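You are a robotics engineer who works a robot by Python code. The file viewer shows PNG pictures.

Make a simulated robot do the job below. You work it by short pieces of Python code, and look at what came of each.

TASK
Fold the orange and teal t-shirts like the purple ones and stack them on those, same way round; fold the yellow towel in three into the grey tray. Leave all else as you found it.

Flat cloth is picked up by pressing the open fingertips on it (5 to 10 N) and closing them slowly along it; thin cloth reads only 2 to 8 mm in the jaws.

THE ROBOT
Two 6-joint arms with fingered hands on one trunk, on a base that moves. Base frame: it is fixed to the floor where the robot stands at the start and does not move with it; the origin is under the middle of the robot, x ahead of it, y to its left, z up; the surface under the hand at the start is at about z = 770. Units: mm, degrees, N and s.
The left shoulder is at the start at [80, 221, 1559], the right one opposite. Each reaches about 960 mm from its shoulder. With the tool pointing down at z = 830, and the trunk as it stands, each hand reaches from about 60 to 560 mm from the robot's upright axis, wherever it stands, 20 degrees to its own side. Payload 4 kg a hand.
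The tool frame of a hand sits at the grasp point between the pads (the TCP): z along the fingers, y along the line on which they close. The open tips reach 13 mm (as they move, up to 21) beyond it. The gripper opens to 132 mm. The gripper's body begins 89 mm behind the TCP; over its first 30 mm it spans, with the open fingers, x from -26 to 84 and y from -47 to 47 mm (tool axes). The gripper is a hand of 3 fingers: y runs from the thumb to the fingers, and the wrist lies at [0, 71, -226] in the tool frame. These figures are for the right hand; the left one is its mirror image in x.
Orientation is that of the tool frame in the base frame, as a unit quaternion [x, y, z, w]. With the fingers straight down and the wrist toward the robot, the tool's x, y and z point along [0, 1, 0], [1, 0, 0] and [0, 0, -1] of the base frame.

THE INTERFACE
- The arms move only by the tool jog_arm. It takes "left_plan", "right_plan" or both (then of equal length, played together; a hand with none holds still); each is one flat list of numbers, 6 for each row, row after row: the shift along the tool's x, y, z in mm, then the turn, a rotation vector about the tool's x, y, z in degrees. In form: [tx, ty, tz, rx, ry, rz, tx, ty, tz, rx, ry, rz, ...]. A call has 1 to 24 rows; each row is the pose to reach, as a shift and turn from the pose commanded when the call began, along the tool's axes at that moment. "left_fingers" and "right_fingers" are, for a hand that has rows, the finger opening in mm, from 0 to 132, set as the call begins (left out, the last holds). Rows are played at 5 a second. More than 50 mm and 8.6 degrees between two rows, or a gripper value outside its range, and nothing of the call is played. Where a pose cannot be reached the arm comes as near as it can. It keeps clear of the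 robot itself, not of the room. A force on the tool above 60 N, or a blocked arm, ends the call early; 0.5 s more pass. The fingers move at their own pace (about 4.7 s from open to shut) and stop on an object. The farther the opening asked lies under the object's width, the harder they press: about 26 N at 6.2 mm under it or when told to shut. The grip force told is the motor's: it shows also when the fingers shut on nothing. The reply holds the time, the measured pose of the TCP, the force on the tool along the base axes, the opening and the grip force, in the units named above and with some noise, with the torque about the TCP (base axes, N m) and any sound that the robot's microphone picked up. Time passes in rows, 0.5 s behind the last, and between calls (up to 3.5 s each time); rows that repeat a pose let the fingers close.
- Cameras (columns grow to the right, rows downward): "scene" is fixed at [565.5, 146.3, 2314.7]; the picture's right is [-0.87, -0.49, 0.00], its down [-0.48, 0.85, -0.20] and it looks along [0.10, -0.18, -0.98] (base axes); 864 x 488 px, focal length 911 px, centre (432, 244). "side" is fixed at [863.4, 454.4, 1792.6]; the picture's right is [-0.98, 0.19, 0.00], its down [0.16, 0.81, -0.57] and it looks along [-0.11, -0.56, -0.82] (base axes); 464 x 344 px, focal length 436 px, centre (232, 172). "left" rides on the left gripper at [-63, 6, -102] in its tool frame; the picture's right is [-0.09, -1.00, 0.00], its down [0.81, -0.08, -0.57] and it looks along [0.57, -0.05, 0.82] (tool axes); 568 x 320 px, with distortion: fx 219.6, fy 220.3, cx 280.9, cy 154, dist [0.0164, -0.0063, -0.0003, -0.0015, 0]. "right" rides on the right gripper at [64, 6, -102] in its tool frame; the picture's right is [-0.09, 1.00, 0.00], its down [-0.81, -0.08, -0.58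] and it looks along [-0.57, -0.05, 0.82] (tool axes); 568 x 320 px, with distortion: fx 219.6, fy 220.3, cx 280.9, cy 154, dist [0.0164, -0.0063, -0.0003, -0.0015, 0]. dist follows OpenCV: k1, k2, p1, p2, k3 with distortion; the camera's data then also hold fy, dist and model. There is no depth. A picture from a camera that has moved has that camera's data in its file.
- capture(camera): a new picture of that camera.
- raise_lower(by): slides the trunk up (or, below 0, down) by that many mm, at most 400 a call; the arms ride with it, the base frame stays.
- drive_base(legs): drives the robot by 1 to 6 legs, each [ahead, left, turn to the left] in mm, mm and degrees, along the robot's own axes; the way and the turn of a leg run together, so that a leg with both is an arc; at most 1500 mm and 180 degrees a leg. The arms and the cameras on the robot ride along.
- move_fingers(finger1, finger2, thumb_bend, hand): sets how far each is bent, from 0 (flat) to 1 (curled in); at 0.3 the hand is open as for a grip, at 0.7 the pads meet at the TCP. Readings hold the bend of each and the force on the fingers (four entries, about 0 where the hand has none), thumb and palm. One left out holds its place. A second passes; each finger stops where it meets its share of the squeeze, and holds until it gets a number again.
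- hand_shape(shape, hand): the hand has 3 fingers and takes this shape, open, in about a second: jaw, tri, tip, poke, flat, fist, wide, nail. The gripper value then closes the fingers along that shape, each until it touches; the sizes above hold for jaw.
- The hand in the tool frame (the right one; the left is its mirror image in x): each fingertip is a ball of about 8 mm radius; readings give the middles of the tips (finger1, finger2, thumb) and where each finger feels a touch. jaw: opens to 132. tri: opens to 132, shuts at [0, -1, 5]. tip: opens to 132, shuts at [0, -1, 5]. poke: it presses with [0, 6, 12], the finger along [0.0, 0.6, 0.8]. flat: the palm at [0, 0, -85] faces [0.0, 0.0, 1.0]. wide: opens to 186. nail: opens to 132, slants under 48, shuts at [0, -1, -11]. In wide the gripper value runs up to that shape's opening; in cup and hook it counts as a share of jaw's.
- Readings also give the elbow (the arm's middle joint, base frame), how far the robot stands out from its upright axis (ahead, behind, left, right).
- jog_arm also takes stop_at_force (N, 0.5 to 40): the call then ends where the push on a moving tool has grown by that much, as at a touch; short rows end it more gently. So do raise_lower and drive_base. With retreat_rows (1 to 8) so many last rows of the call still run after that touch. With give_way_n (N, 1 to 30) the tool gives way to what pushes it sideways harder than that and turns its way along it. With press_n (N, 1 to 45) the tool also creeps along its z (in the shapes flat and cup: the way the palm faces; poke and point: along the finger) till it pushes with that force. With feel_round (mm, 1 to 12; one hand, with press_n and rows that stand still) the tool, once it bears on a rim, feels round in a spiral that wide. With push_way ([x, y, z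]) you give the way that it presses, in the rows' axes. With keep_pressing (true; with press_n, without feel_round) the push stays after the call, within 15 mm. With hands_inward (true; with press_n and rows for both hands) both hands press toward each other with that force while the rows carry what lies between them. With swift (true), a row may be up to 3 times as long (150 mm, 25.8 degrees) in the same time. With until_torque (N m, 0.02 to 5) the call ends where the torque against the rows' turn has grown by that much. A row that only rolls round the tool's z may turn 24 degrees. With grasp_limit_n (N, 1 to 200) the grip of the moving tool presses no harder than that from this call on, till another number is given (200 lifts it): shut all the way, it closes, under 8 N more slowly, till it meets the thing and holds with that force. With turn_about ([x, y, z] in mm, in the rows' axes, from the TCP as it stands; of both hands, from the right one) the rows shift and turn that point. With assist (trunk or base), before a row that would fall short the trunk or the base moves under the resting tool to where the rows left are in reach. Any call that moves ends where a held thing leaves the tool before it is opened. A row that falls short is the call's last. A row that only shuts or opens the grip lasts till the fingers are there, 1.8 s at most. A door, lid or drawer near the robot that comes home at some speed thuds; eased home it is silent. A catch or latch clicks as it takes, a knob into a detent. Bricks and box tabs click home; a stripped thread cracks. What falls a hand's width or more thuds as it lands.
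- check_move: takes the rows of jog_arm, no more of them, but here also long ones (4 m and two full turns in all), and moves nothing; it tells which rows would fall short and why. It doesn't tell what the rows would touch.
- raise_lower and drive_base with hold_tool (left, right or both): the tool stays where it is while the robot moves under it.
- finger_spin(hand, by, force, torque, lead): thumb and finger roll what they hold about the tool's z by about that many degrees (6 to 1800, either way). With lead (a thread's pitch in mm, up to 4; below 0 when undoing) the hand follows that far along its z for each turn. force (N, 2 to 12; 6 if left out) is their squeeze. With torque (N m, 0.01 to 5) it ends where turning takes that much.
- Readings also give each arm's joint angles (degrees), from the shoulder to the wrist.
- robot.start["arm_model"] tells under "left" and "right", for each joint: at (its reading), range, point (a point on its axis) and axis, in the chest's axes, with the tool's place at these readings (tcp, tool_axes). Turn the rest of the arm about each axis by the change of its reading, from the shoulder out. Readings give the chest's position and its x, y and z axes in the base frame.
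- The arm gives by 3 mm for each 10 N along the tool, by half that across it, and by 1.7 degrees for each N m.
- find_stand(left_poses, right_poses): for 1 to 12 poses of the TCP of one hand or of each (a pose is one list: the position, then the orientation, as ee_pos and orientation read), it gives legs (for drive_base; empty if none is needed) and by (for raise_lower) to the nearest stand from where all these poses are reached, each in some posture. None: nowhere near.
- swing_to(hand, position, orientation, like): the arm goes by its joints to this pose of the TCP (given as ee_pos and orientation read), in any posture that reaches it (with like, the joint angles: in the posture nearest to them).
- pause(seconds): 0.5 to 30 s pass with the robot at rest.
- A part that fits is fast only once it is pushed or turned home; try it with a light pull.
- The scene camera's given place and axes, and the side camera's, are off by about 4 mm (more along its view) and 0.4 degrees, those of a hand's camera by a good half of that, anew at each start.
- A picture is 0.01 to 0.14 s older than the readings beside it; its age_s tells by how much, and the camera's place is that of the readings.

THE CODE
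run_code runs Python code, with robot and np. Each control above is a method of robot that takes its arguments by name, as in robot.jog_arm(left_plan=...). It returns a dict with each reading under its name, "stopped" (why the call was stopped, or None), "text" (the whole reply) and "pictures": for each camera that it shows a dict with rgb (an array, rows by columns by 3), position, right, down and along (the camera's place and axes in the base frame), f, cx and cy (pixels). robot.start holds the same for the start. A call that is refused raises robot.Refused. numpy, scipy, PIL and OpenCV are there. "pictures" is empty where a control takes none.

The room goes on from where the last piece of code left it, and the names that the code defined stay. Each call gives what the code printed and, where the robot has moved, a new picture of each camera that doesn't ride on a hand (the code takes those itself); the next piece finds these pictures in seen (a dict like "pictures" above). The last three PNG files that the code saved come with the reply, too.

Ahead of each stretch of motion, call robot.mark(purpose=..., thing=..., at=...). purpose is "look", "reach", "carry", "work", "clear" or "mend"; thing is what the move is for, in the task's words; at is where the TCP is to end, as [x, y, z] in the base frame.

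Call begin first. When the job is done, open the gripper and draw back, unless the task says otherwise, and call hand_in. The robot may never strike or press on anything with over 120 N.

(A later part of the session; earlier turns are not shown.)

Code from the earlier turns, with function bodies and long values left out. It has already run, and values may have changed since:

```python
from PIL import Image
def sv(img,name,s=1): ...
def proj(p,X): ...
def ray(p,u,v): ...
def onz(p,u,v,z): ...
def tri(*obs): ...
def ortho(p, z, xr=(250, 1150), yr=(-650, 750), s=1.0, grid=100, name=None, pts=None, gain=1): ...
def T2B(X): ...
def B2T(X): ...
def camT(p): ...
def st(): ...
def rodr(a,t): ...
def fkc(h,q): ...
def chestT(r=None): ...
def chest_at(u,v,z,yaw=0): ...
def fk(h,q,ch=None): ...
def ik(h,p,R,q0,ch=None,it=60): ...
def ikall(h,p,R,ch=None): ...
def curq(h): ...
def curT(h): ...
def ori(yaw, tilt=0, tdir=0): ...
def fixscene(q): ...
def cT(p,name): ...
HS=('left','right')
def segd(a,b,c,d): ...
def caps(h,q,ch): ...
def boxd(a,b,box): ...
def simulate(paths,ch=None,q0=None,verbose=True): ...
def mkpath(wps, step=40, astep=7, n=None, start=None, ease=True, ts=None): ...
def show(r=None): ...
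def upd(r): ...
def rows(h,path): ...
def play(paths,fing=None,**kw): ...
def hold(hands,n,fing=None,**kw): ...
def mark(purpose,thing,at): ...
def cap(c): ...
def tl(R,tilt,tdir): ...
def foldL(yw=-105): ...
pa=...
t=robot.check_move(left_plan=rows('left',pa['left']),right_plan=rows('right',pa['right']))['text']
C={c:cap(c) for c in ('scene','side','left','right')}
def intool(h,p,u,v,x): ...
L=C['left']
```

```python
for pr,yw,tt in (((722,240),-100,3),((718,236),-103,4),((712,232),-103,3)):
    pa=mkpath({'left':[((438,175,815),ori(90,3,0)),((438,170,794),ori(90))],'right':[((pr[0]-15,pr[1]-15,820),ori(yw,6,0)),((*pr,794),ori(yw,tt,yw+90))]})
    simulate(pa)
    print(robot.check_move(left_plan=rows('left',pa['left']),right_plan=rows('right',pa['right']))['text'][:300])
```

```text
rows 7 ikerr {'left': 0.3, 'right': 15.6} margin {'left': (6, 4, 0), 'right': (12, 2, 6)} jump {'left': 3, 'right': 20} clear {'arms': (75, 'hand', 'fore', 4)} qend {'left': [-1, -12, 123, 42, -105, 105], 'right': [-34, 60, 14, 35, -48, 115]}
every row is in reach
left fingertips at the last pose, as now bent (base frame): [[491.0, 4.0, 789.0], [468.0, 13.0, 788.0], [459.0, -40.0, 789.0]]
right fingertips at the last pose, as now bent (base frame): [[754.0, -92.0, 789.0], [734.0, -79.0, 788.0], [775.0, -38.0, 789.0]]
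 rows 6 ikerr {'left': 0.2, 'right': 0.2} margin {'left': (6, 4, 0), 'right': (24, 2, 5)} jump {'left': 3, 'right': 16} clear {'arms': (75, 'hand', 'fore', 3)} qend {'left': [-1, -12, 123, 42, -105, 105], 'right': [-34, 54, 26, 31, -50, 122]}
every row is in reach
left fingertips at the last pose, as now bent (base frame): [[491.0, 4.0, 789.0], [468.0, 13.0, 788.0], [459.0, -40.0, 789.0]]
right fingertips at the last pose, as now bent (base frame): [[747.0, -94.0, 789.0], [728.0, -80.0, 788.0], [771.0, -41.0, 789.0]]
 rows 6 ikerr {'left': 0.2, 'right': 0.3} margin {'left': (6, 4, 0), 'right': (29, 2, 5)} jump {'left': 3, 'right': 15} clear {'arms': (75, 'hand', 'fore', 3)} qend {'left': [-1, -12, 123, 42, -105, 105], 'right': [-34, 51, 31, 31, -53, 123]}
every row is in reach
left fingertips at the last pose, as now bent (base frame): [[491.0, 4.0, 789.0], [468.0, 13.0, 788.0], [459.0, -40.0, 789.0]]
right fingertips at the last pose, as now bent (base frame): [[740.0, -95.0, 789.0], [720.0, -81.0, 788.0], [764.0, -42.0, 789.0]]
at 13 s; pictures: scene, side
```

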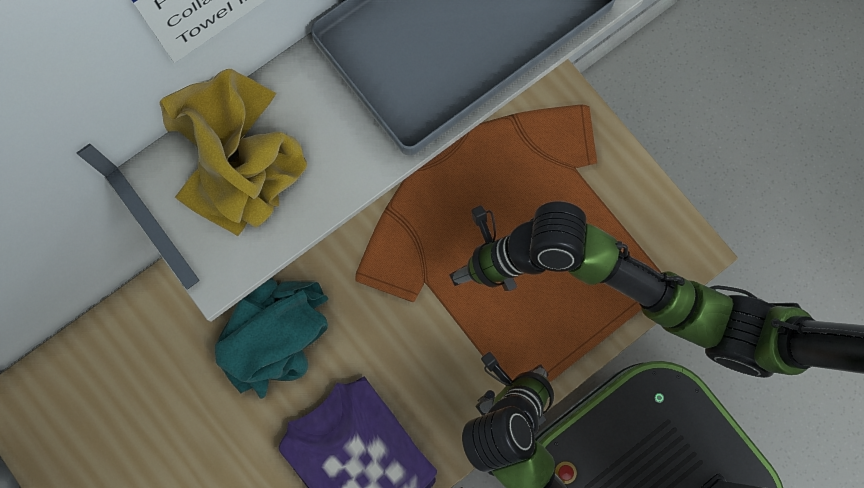

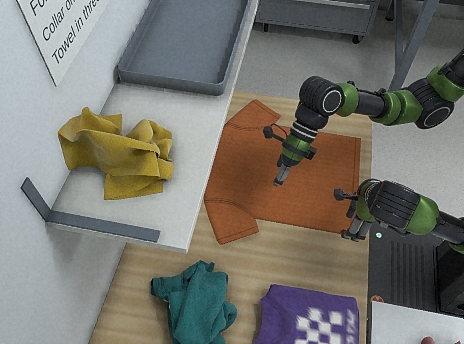

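```python
mark('reach','orange t-shirt',(716,236,786))
pa=mkpath({'left':[((438,175,815),ori(90,3,0)),((436,170,793),ori(90))],'right':[((702,222,820),ori(-103,6,0)),((716,236,793),ori(-103,3,-13))]})
r=play(pa,fing={'left':27,'right':36});show()
r=hold(HS,5,press_n=6);show();print(r['text'][-500:])
def hands(name='h.png',s=2):
    global C
    C={c:cap(c) for c in ('scene','side','left','right')}
    sv(np.vstack([C['left']['rgb'],C['right']['rgb']]),name,s)
hands()
```

```text
left T [436.6 169.7 792.1] z [-0.  0. -1.] yaw 90 F [0.2 0.1 0.2] gap 27.4 grip 0.0 ff [0.0, 0.0, 0.1, 0.0, 0.1, 0.0] tips [[-11.9, 20.5, 5.4], [12.3, 20.9, 4.8], [0.0, -21.9, 4.5]] q [-1, -13, 124, 42, -104, 104]
right T [716.7 236.  791.7] z [ 0.05 -0.01 -1.  ] yaw -103 F [ 0.4 -0.1 -0.3] gap 35.4 grip 0.0 ff [0.0, 0.1, 0.0, 0.0, 0.0, 0.0] tips [[11.9, 25.9, 5.7], [-12.1, 26.0, 6.0], [-0.1, -26.6, 3.5]] q [-34, 52, 28, 31, -52, 122]
t 15.9 chest [  71.   27. 1309.] head -0.10000000000000142 stopped None
left T [435.8 169.  785.3] z [ 0.  0. -1.] yaw 90 F [-1.   1.1  7.9] gap 27.5 grip 0.1 ff [0.0, 0.0, 0.0, 0.0, 0.1, 0.1] tips [[-11.9, 20.5, 5.4], [12.3, 20.9, 4.8], [0.0, -21.9, 4.5]] q [-1, -13, 122, 41, -103, 103]
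right T [717.7 235.3 785.9] z [ 0.05 -0.01 -1.  ] yaw -103 F [-1.   0.3  5.8] gap 36.4 grip 0.0 ff [0.0, 0.1, 0.0, 0.1, 0.0, 0.0] tips [[11.9, 25.9, 5.7], [-12.9, 26.3, 5.1], [-0.1, -26.6, 3.5]] q [-34, 55, 23, 33, -50, 120]
t 17.3 chest [  69.   27. 1309.] head -0.10000000000000142 stopped None
[-0.1, -26.6, 3.5]]
right_joint angles: [-34.1, 54.7, 0.0, 22.8, 32.8, -49.5, 120.1]
right_elbow: [381.0, -176.0, 1123.0]
left joints allow a turn about the tool's z of: [10.0, -60.0]
right joints allow a turn about the tool's z of: [30.0, 0.0]
trunk travel left (down, up): [-561.0, 279.0]
robot x, y, heading: [71.4, -2.5, -23.1]
stands out: [730.0, 290.0, 300.0, 320.0]
chest position: [74.1, -2.5, 1309.2]
chest axes: [[0.9189, -0.3944, -0.0011], [0.3944, 0.9189, -0.0007], [0.0013, 0.0002, 1.0]]
at 17 s; pictures: scene, side, h.png
```

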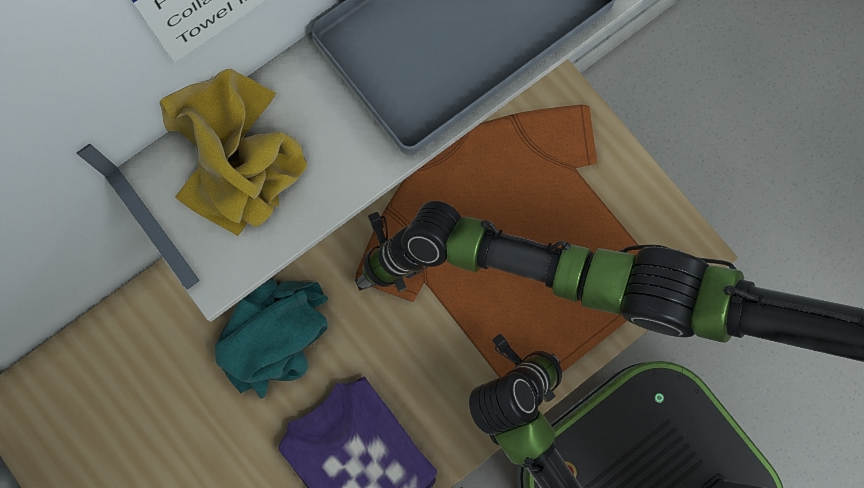

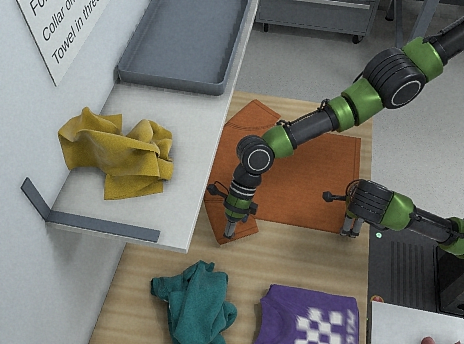

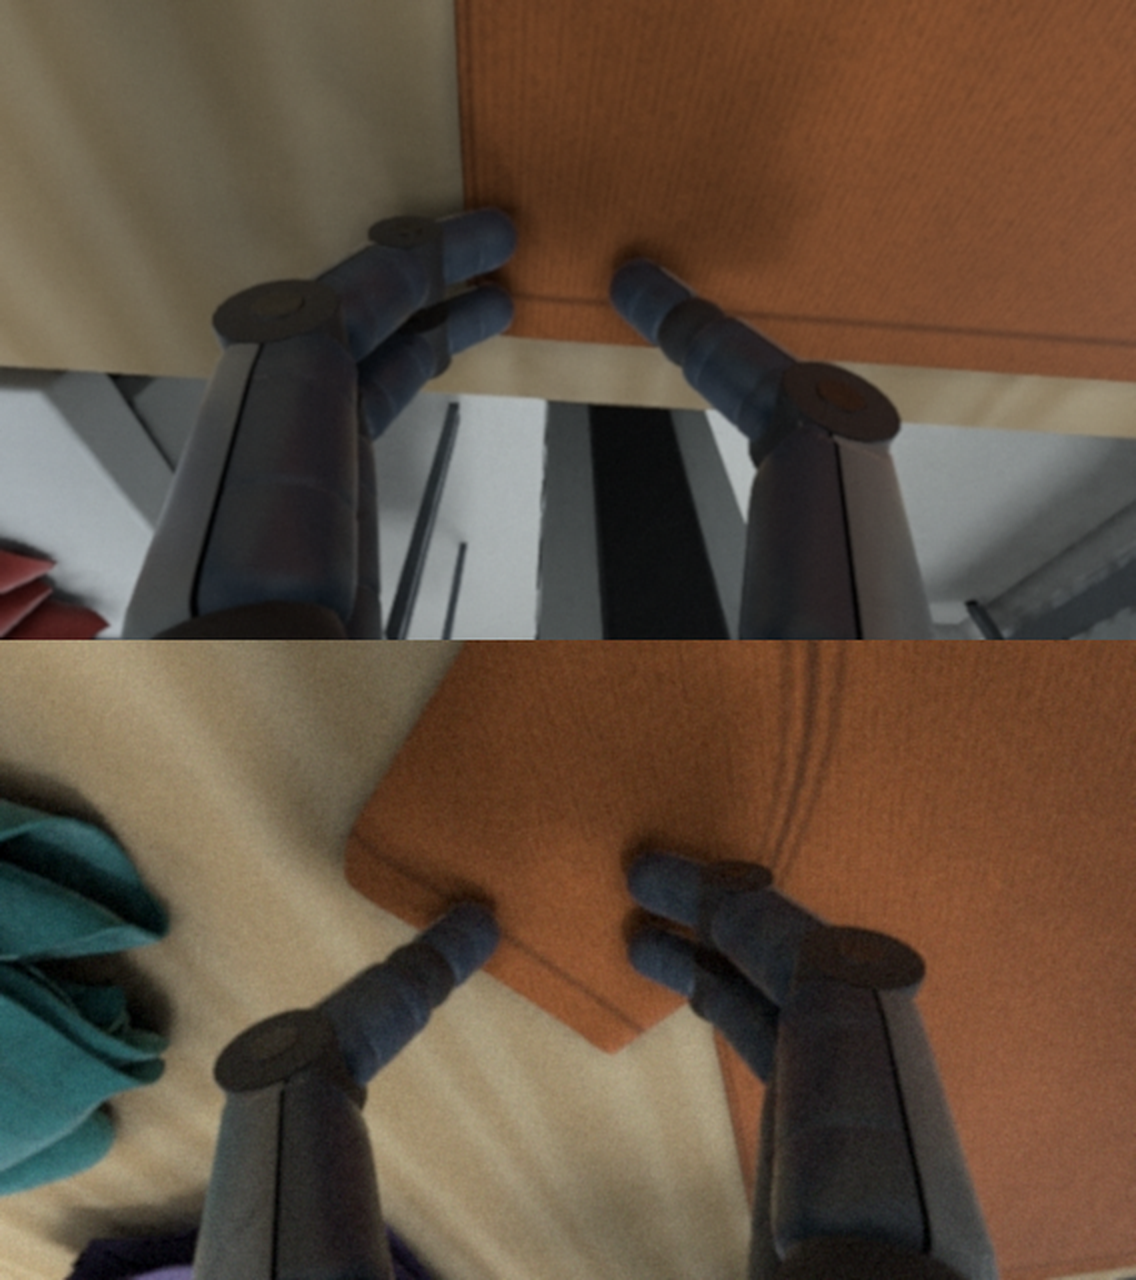

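```python
def pinch(sh,n=8,f=6,**kw):
    args=dict(kw)
    for h,d in sh.items():
        o=[]
        for i in range(n):o+=[0,d*min(1,(i+1)/(n-3)),0,0,0,0]
        args[h+'_plan']=o;args[h+'_fingers']=0
    return upd(robot.jog_arm(press_n=f,**args))
r=pinch({'left':-9,'right':11});show();hands()
```

```text
left T [436.7 159.3 785.4] z [ 0.  0. -1.] yaw 90 F [ 0.4 -0.1  5.4] gap 0.0 grip 26.3 ff [0.0, 0.0, 0.0, 0.0, 0.0, 0.0] tips [[-12.5, 2.8, 4.7], [12.3, 2.3, 4.7], [-0.2, -9.3, 4.5]] q [-3, -13, 122, 41, -102, 105]
right T [715.6 224.8 786.5] z [ 0.05 -0.01 -1.  ] yaw -103 F [-0.4 -0.7  7. ] gap 0.0 grip 25.8 ff [0.0, 0.0, 0.0, 0.0, 0.1, 0.1] tips [[11.1, 4.7, 5.5], [-12.2, 5.6, 5.0], [0.1, -7.5, 3.7]] q [-33, 50, 32, 31, -54, 122]
t 19.7 chest [  69.   26. 1309.] head -0.10000000000000142 stopped None
at 20 s; pictures: scene, side, h.png
```

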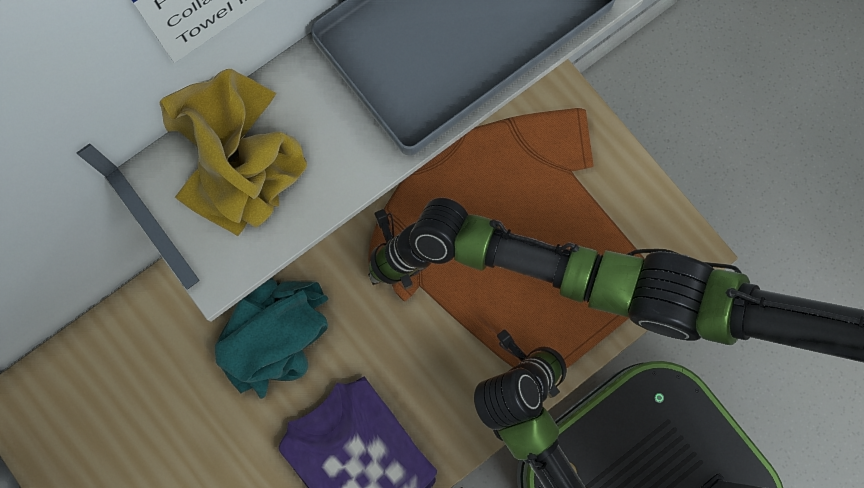

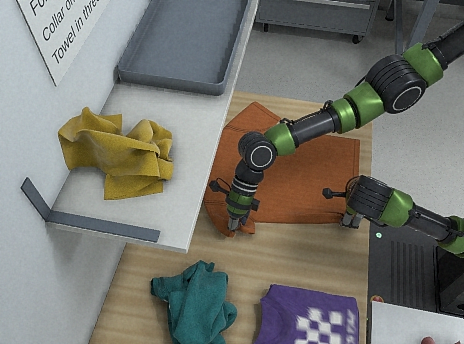

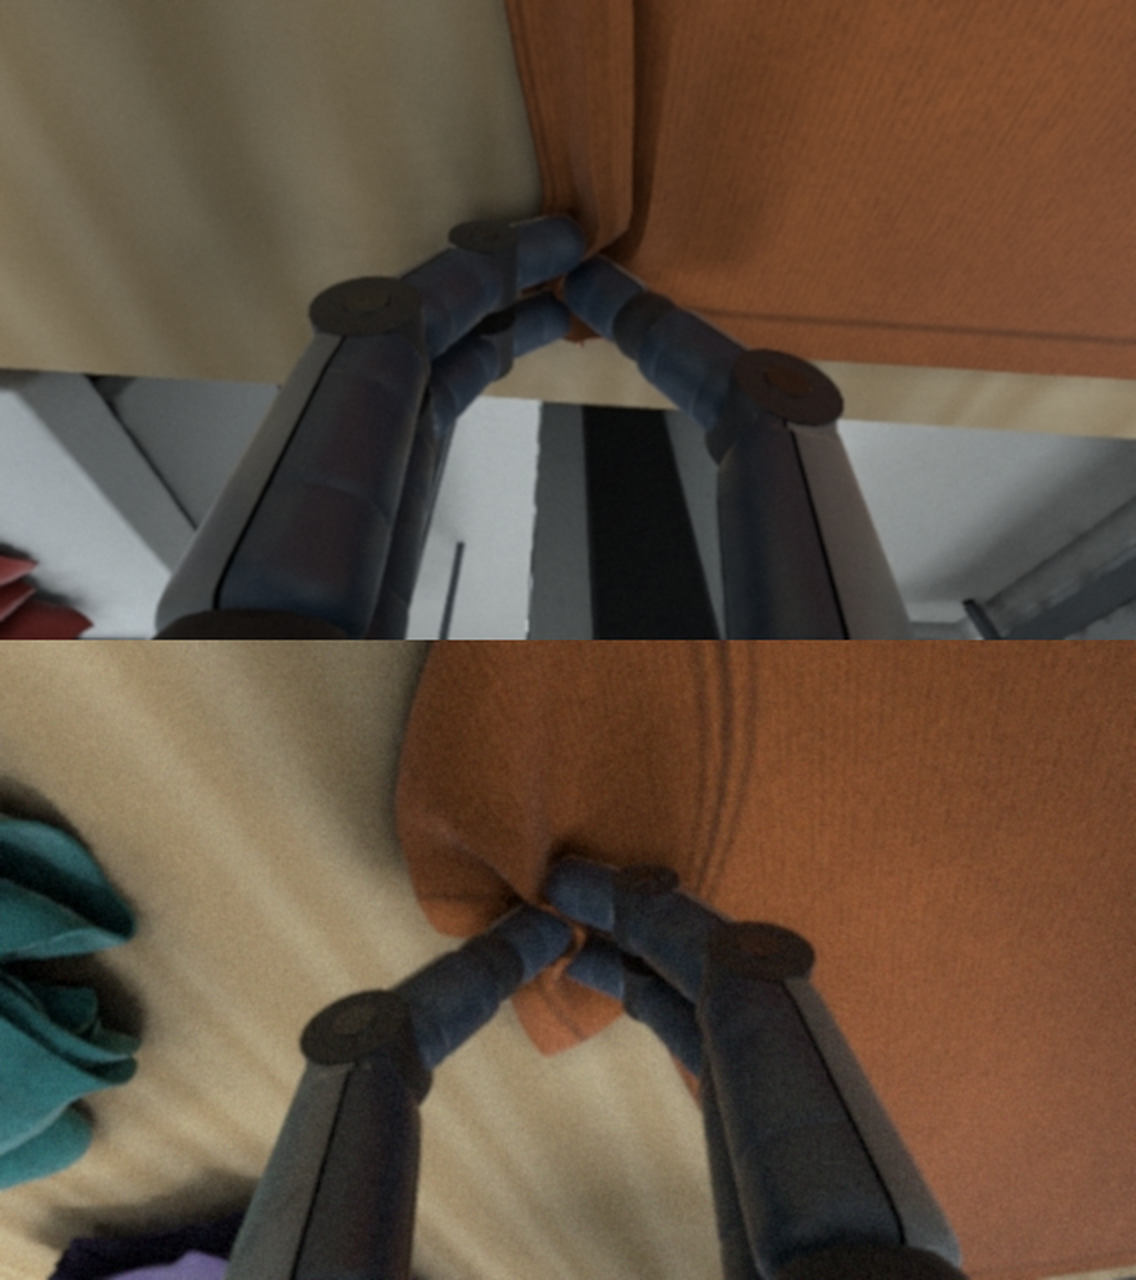

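```python
mark('work','orange t-shirt',(716,40,795))
pa=mkpath({'right':[((716,208,830),tl(ori(-101,0),8,0)),((718,140,872),tl(ori(-98,10,90),11,0))],
           'left':[((437,152,806),ori(90,3,0)),((437,132,820),tl(ori(90,10,90),6,0))]},step=30)
simulate(pa);r=play(pa);show();hands()
def top(name='a.png',z=774,xr=(330,900),yr=(-300,400),s=1.3,cams=('scene','side'),pts=None,grid=50):
    Image.fromarray(np.hstack([np.array(ortho(C[c],z,xr=xr,yr=yr,s=s,grid=grid,pts=pts)) for c in cams])).save(name)
top(s=1.1)
```

```text
rows 6 ikerr {'right': 0.2, 'left': 0.3} margin {'right': (35, 2, 0), 'left': (13, 4, 0)} jump {'right': 12, 'left': 5} clear {'arms': (68, 'hand', 'fore', 2), ('right', 'shelf'): (44, 'wrist', 5)} qend {'right': [-24, 32, 74, 40, -73, 117], 'left': [-17, -12, 129, 27, -100, 115]}
left T [436.9 132.7 818.4] z [ 0.1   0.17 -0.98] yaw 91 F [0.8 0.4 0.4] gap 0.0 grip 26.3 ff [0.0, 0.0, 0.1, 0.1, 0.0, 0.0] tips [[-12.5, 2.8, 4.7], [12.3, 2.3, 4.7], [0.3, -8.0, 2.6]] q [-17, -13, 129, 27, -100, 115]
right T [716.  139.3 868.2] z [ 0.19  0.17 -0.97] yaw -96 F [ 0.1  0.4 -0.7] gap 0.0 grip 26.2 ff [0.0, 0.0, 0.0, 0.0, 0.1, 0.0] tips [[11.7, 3.9, 5.0], [-12.3, 5.4, 5.5], [-0.1, -5.7, 4.5]] q [-24, 31, 76, 39, -73, 117]
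t 22.0 chest [  71.   26. 1309.] head -0.10000000000000142 stopped None
at 22 s; pictures: scene, side, h.png, a.png
```

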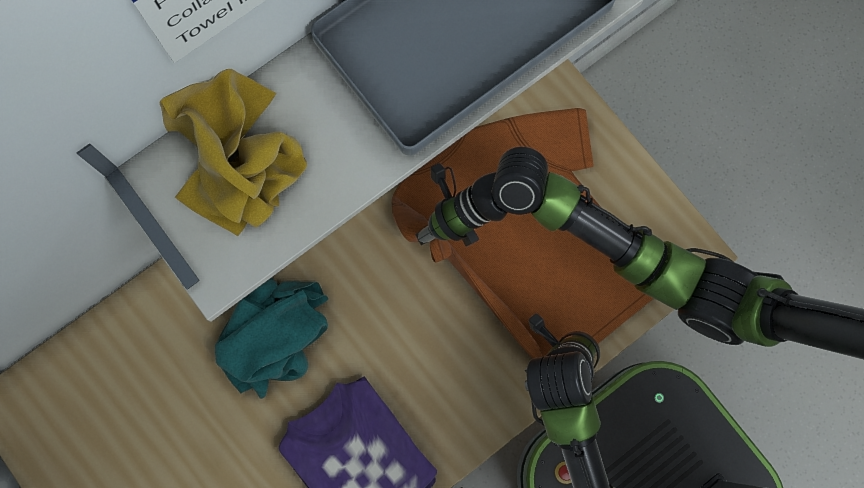

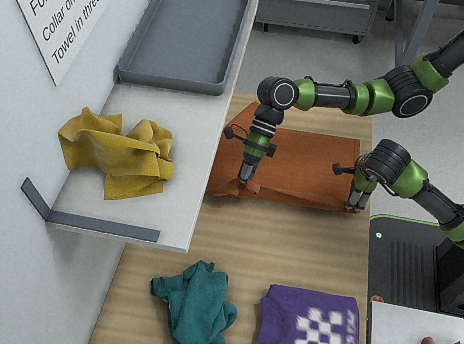

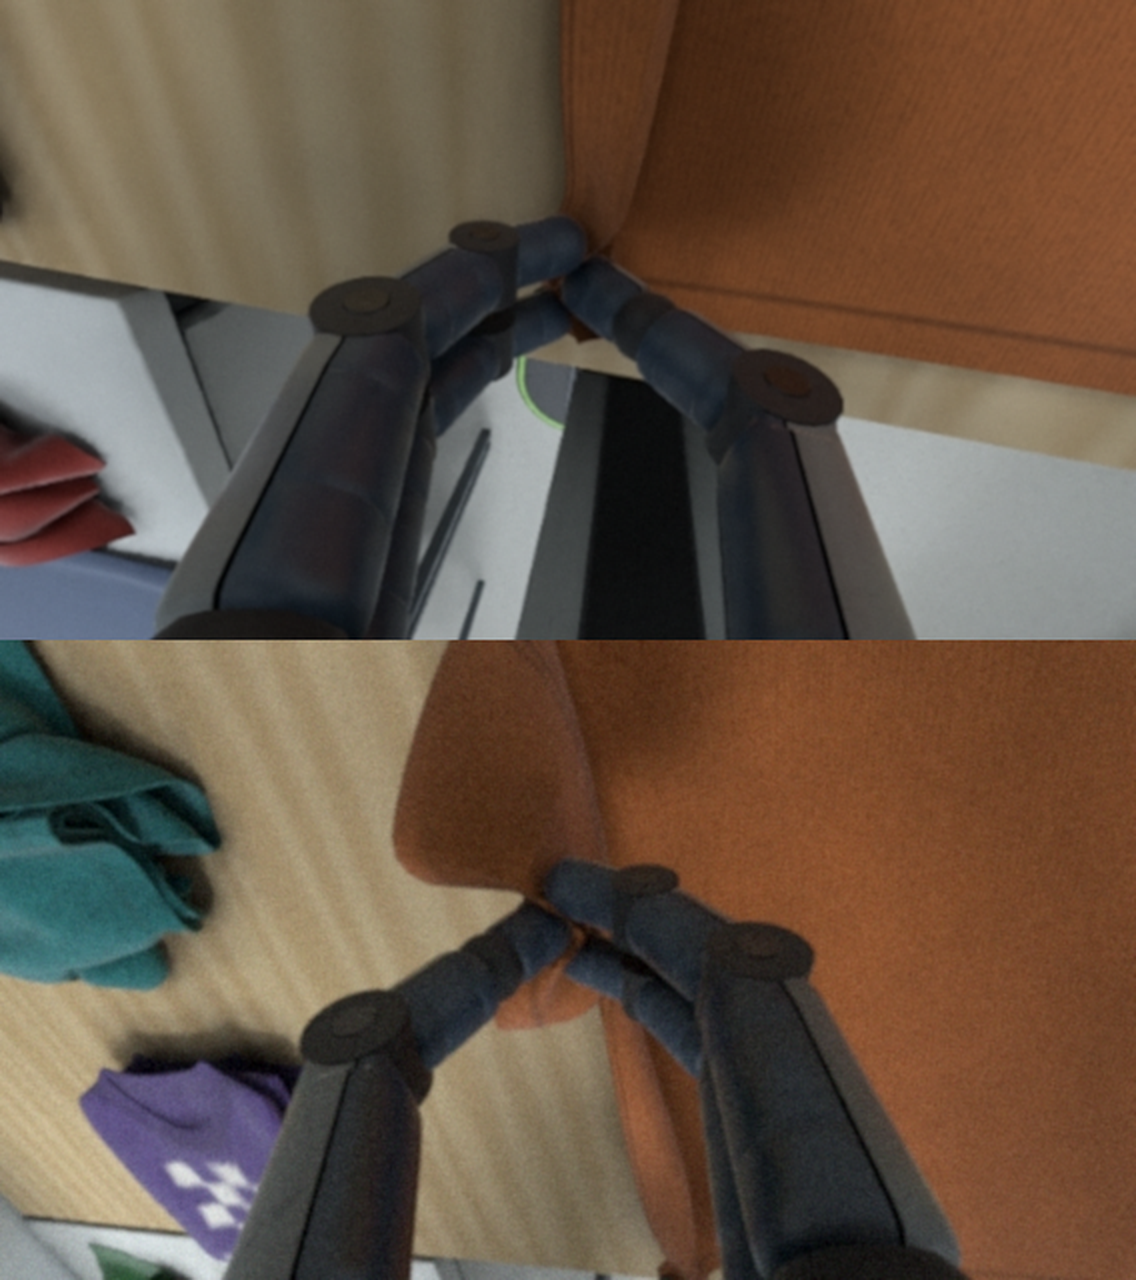

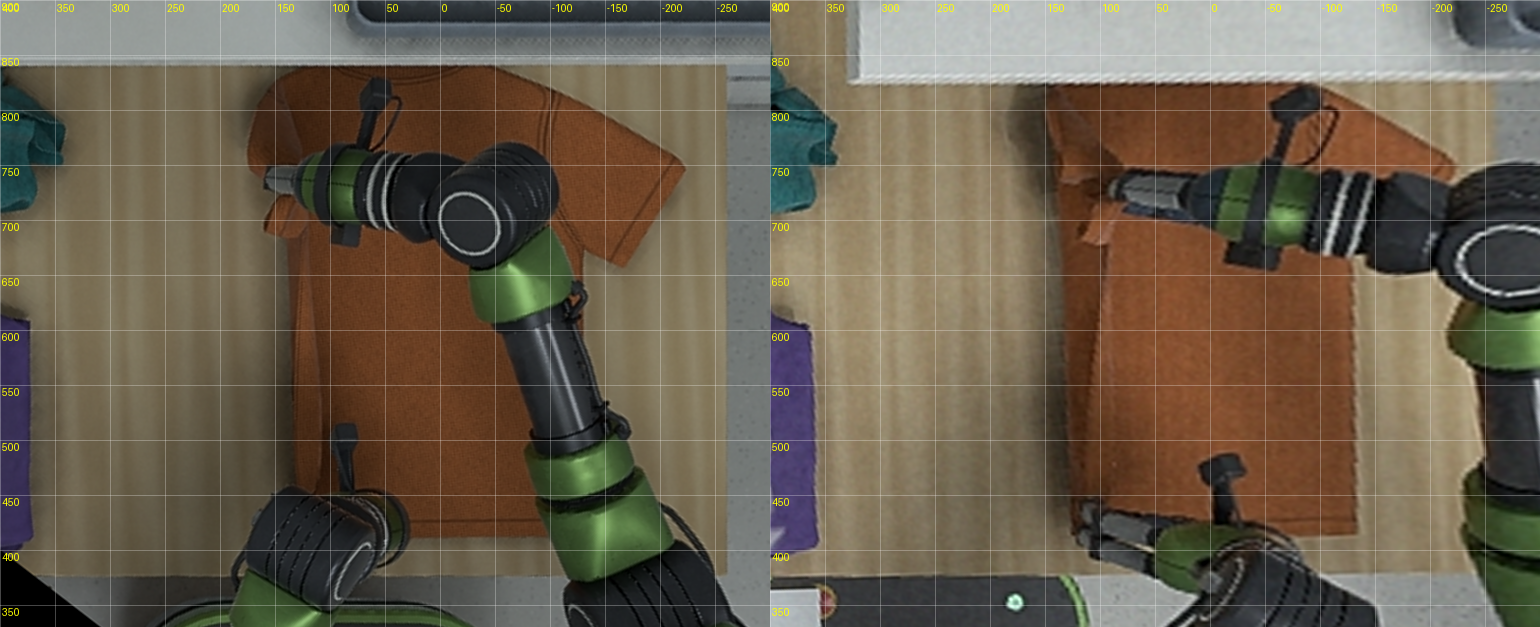

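```python
pa=mkpath({'right':[((718,72,845),tl(ori(-93,27,90),9,0)),((718,38,800),tl(ori(-90,42,90),3,0))],
           'left':[((437,110,812),tl(ori(90,27,90),6,0)),((437,96,796),tl(ori(90,42,90),4,0))]},step=30,astep=6)
simulate(pa);r=play(pa);show();hands();top(s=1.1)
```

```text
rows 8 ikerr {'right': 0.0, 'left': 0.3} margin {'right': (30, 4, 7), 'left': (8, 4, 6)} jump {'right': 8, 'left': 6} clear {('right', 'shelf'): (49, 'wrist', 0), 'arms': (60, 'wrist', 'upper', 7)} qend {'right': [-3, 33, 46, 83, -85, 77], 'left': [-42, 0, 109, -4, -107, 131]}
left T [436.9  96.3 795.4] z [ 0.05  0.67 -0.74] yaw 94 F [ 0.6 -0.6  1.2] gap 0.0 grip 26.3 ff [0.0, 0.0, 0.0, 0.0, 0.0, 0.0] tips [[-12.5, 2.8, 4.7], [12.3, 2.3, 4.7], [0.3, -8.0, 2.6]] q [-42, -1, 110, -4, -108, 131]
right T [719.2  38.5 799.6] z [ 0.04  0.67 -0.74] yaw -87 F [ 0.1 -0.6  0.1] gap 0.0 grip 26.4 ff [0.0, 0.1, 0.1, 0.0, 0.0, 0.0] tips [[12.7, 2.6, 5.3], [-12.4, 5.6, 3.9], [-0.1, -5.7, 4.5]] q [-3, 32, 48, 83, -85, 78]
t 28.9 chest [  71.   25. 1309.] head -0.10000000000000142 stopped None
at 29 s; pictures: scene, side, h.png, a.png
```

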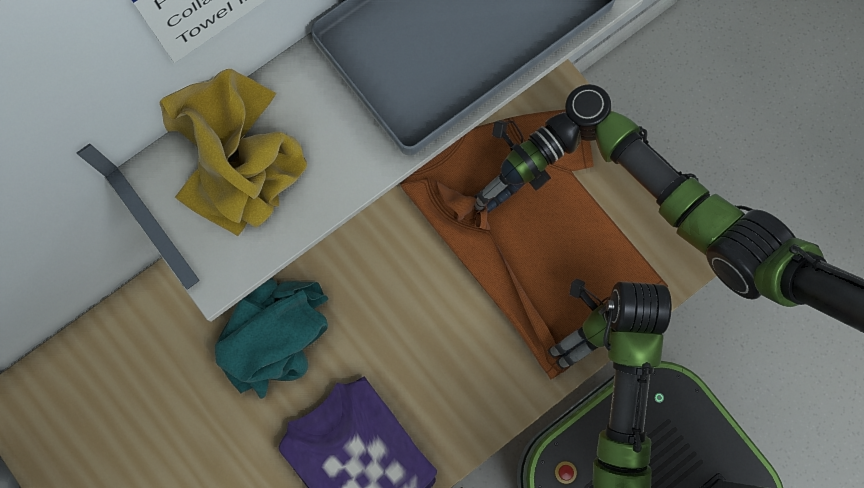

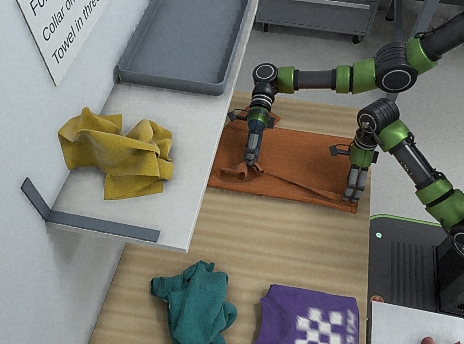

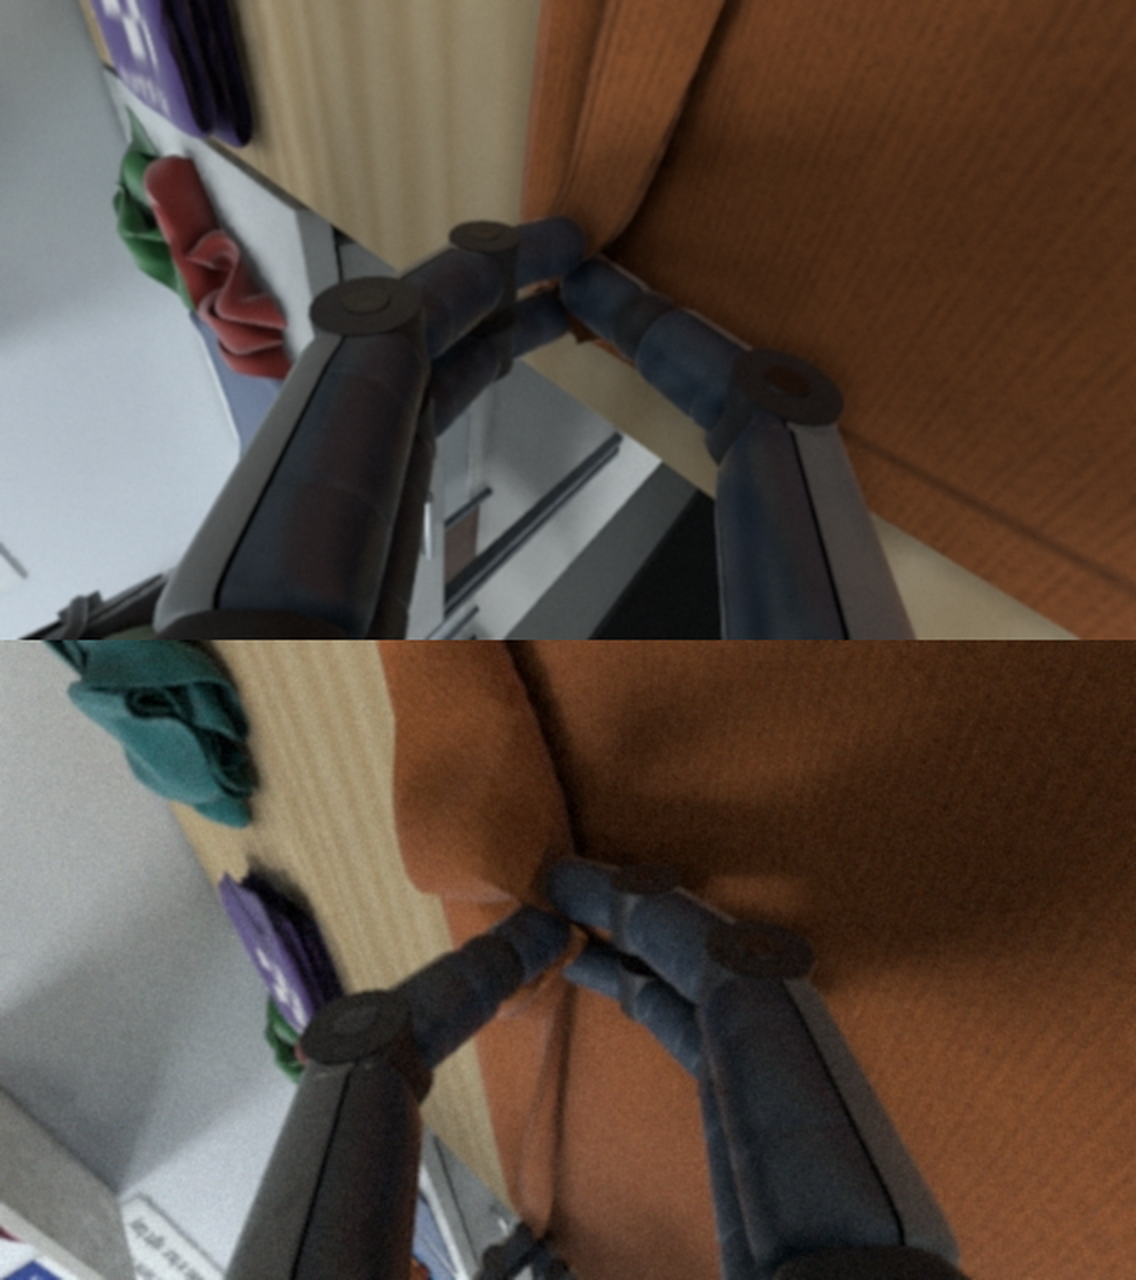

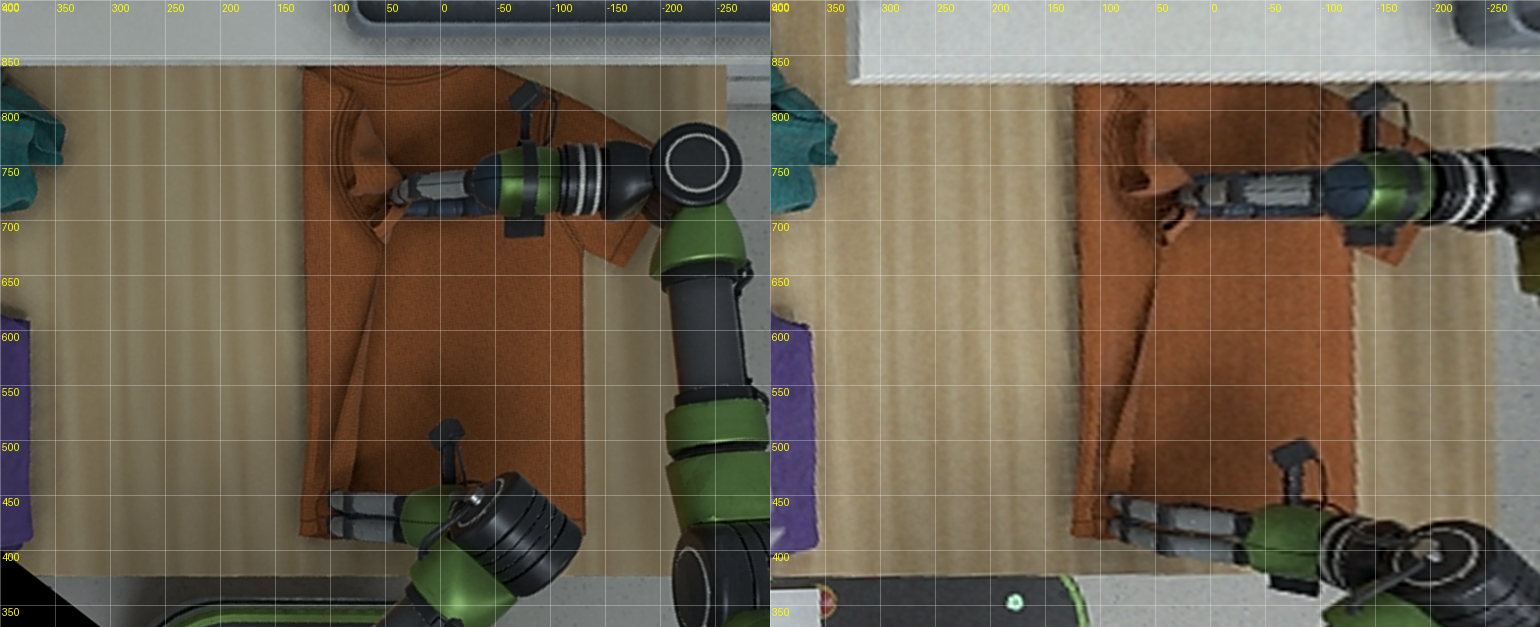

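```python
mark('clear','orange t-shirt',(718,30,812))
def rel(h,d,R=None):
    p,R0=curT(h);return (p+np.array(d,float),R0 if R is None else R)
pa=mkpath({'left':[rel('left',(0,-4,15))],'right':[rel('right',(0,-4,13))]},n=4,ease=False)
r=play(pa,fing={'left':45,'right':45});show();hands();top(s=1.1)
```

```text
left T [436.8  92.1 810.5] z [ 0.05  0.67 -0.74] yaw 94 F [ 1.  -0.3  0.1] gap 46.1 grip 0.0 ff [0.1, 0.1, 0.0, 0.0, 0.1, 0.0] tips [[-11.8, 29.6, 4.9], [12.2, 30.9, 4.6], [-0.3, -31.6, 3.8]] q [-43, 0, 112, -4, -110, 132]
right T [718.8  34.8 812.4] z [ 0.04  0.67 -0.74] yaw -87 F [ 0.2 -0.3 -0.2] gap 45.6 grip 0.1 ff [0.0, 0.0, 0.1, 0.0, 0.1, 0.0] tips [[11.4, 29.6, 5.5], [-11.6, 31.0, 5.0], [0.2, -31.7, 3.3]] q [-3, 32, 52, 83, -86, 81]
t 30.4 chest [  71.   25. 1309.] head -0.10000000000000142 stopped None
at 30 s; pictures: scene, side, h.png, a.png
```

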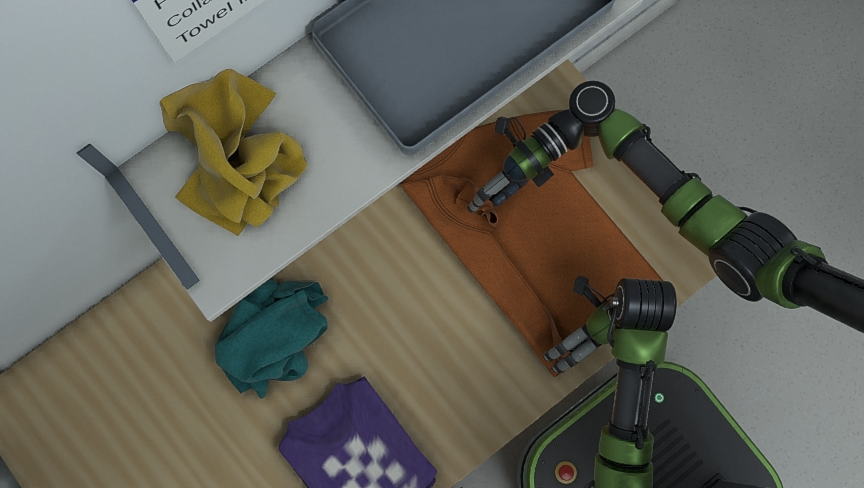

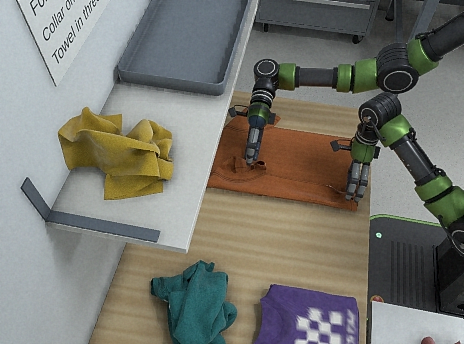

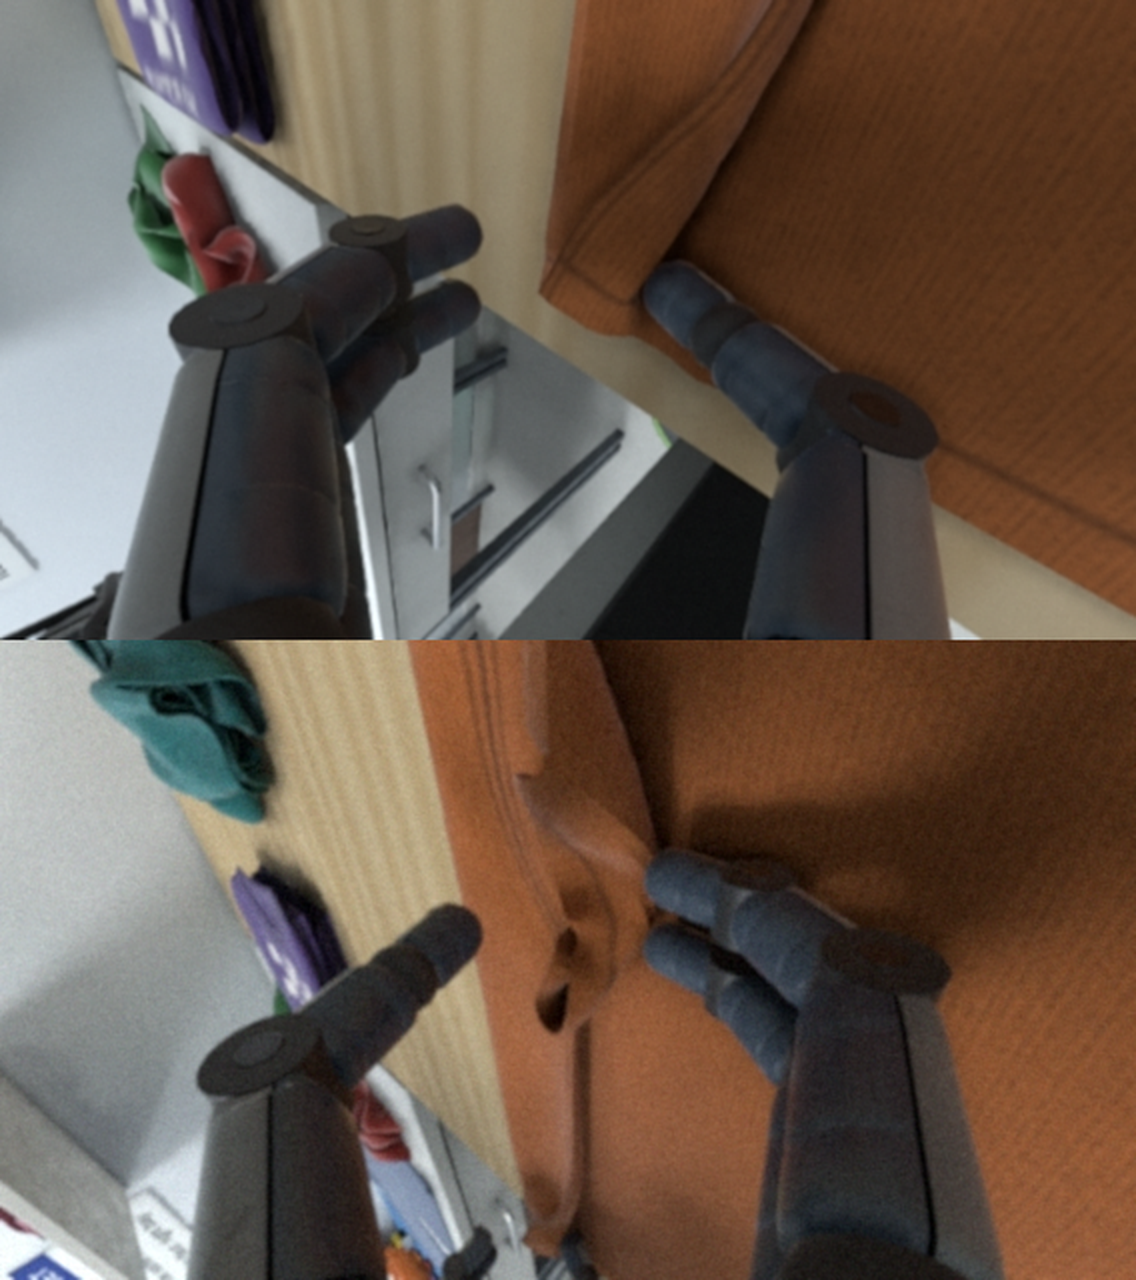

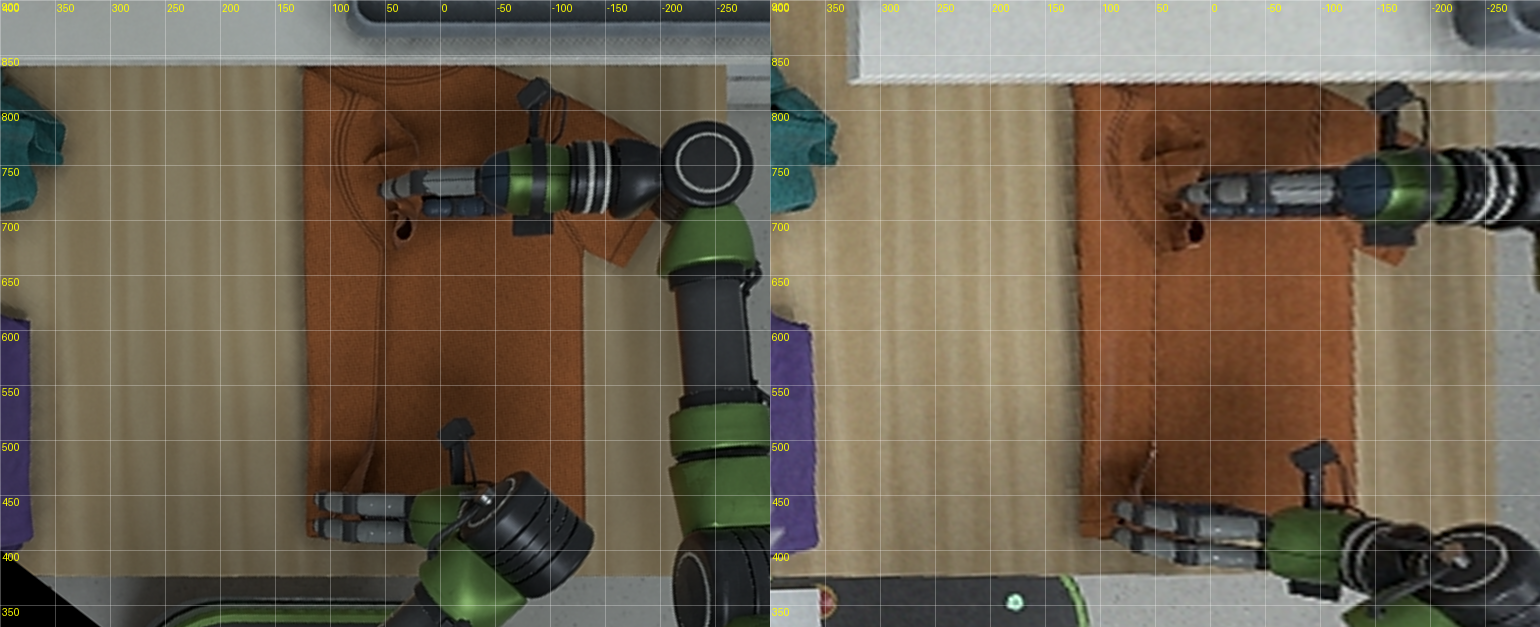

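```python
mark('work','orange t-shirt',(735,-85,800))
pa=mkpath({'left':[((434,84,803),ori(90,14,90)),((432,74,796),ori(90,3,90)),((432,30,795),ori(90,0,90)),((432,5,797),ori(90))],
           'right':[((728,44,808),tl(ori(-90,14,90),3,0)),((738,40,798),tl(ori(-92,3,90),3,0)),((738,-30,796),tl(ori(-92),3,0)),((738,-90,797),tl(ori(-92),3,0))]},step=25,astep=7)
simulate(pa);r=play(pa,fing={'right':66});show();hands();top(s=1.1)
```

```text
rows 13 ikerr {'left': 0.3, 'right': 0.1} margin {'left': (6, 4, 0), 'right': (25, 4, 12)} jump {'left': 7, 'right': 7} clear {'arms': (69, 'wrist', 'upper', 0), ('right', 'shelf'): (52, 'wrist', 12)} qend {'left': [-31, -6, 117, 34, -89, 127], 'right': [-4, 33, 64, 40, -90, 97]}
left T [431.5   5.2 796.3] z [ 0.  0. -1.] yaw 90 F [-0.1  0.1 -0.3] gap 45.4 grip 0.1 ff [0.0, 0.1, 0.1, 0.0, 0.0, 0.0] tips [[-11.5, 31.7, 5.1], [12.2, 30.9, 4.6], [1.2, -30.3, 3.9]] q [-31, -6, 118, 33, -88, 127]
right T [738.  -90.1 797.4] z [ 0.05 -0.   -1.  ] yaw -92 F [ 0.   0.4 -0.2] gap 65.6 grip 0.1 ff [0.0, 0.0, 0.0, 0.0, 0.0, 0.1] tips [[12.0, 40.4, 5.2], [-12.7, 40.6, 4.9], [0.1, -42.0, 3.9]] q [-4, 32, 66, 40, -91, 98]
t 33.5 chest [  71.   25. 1309.] head -0.10000000000000142 stopped None
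at 34 s; pictures: scene, side, h.png, a.png
```

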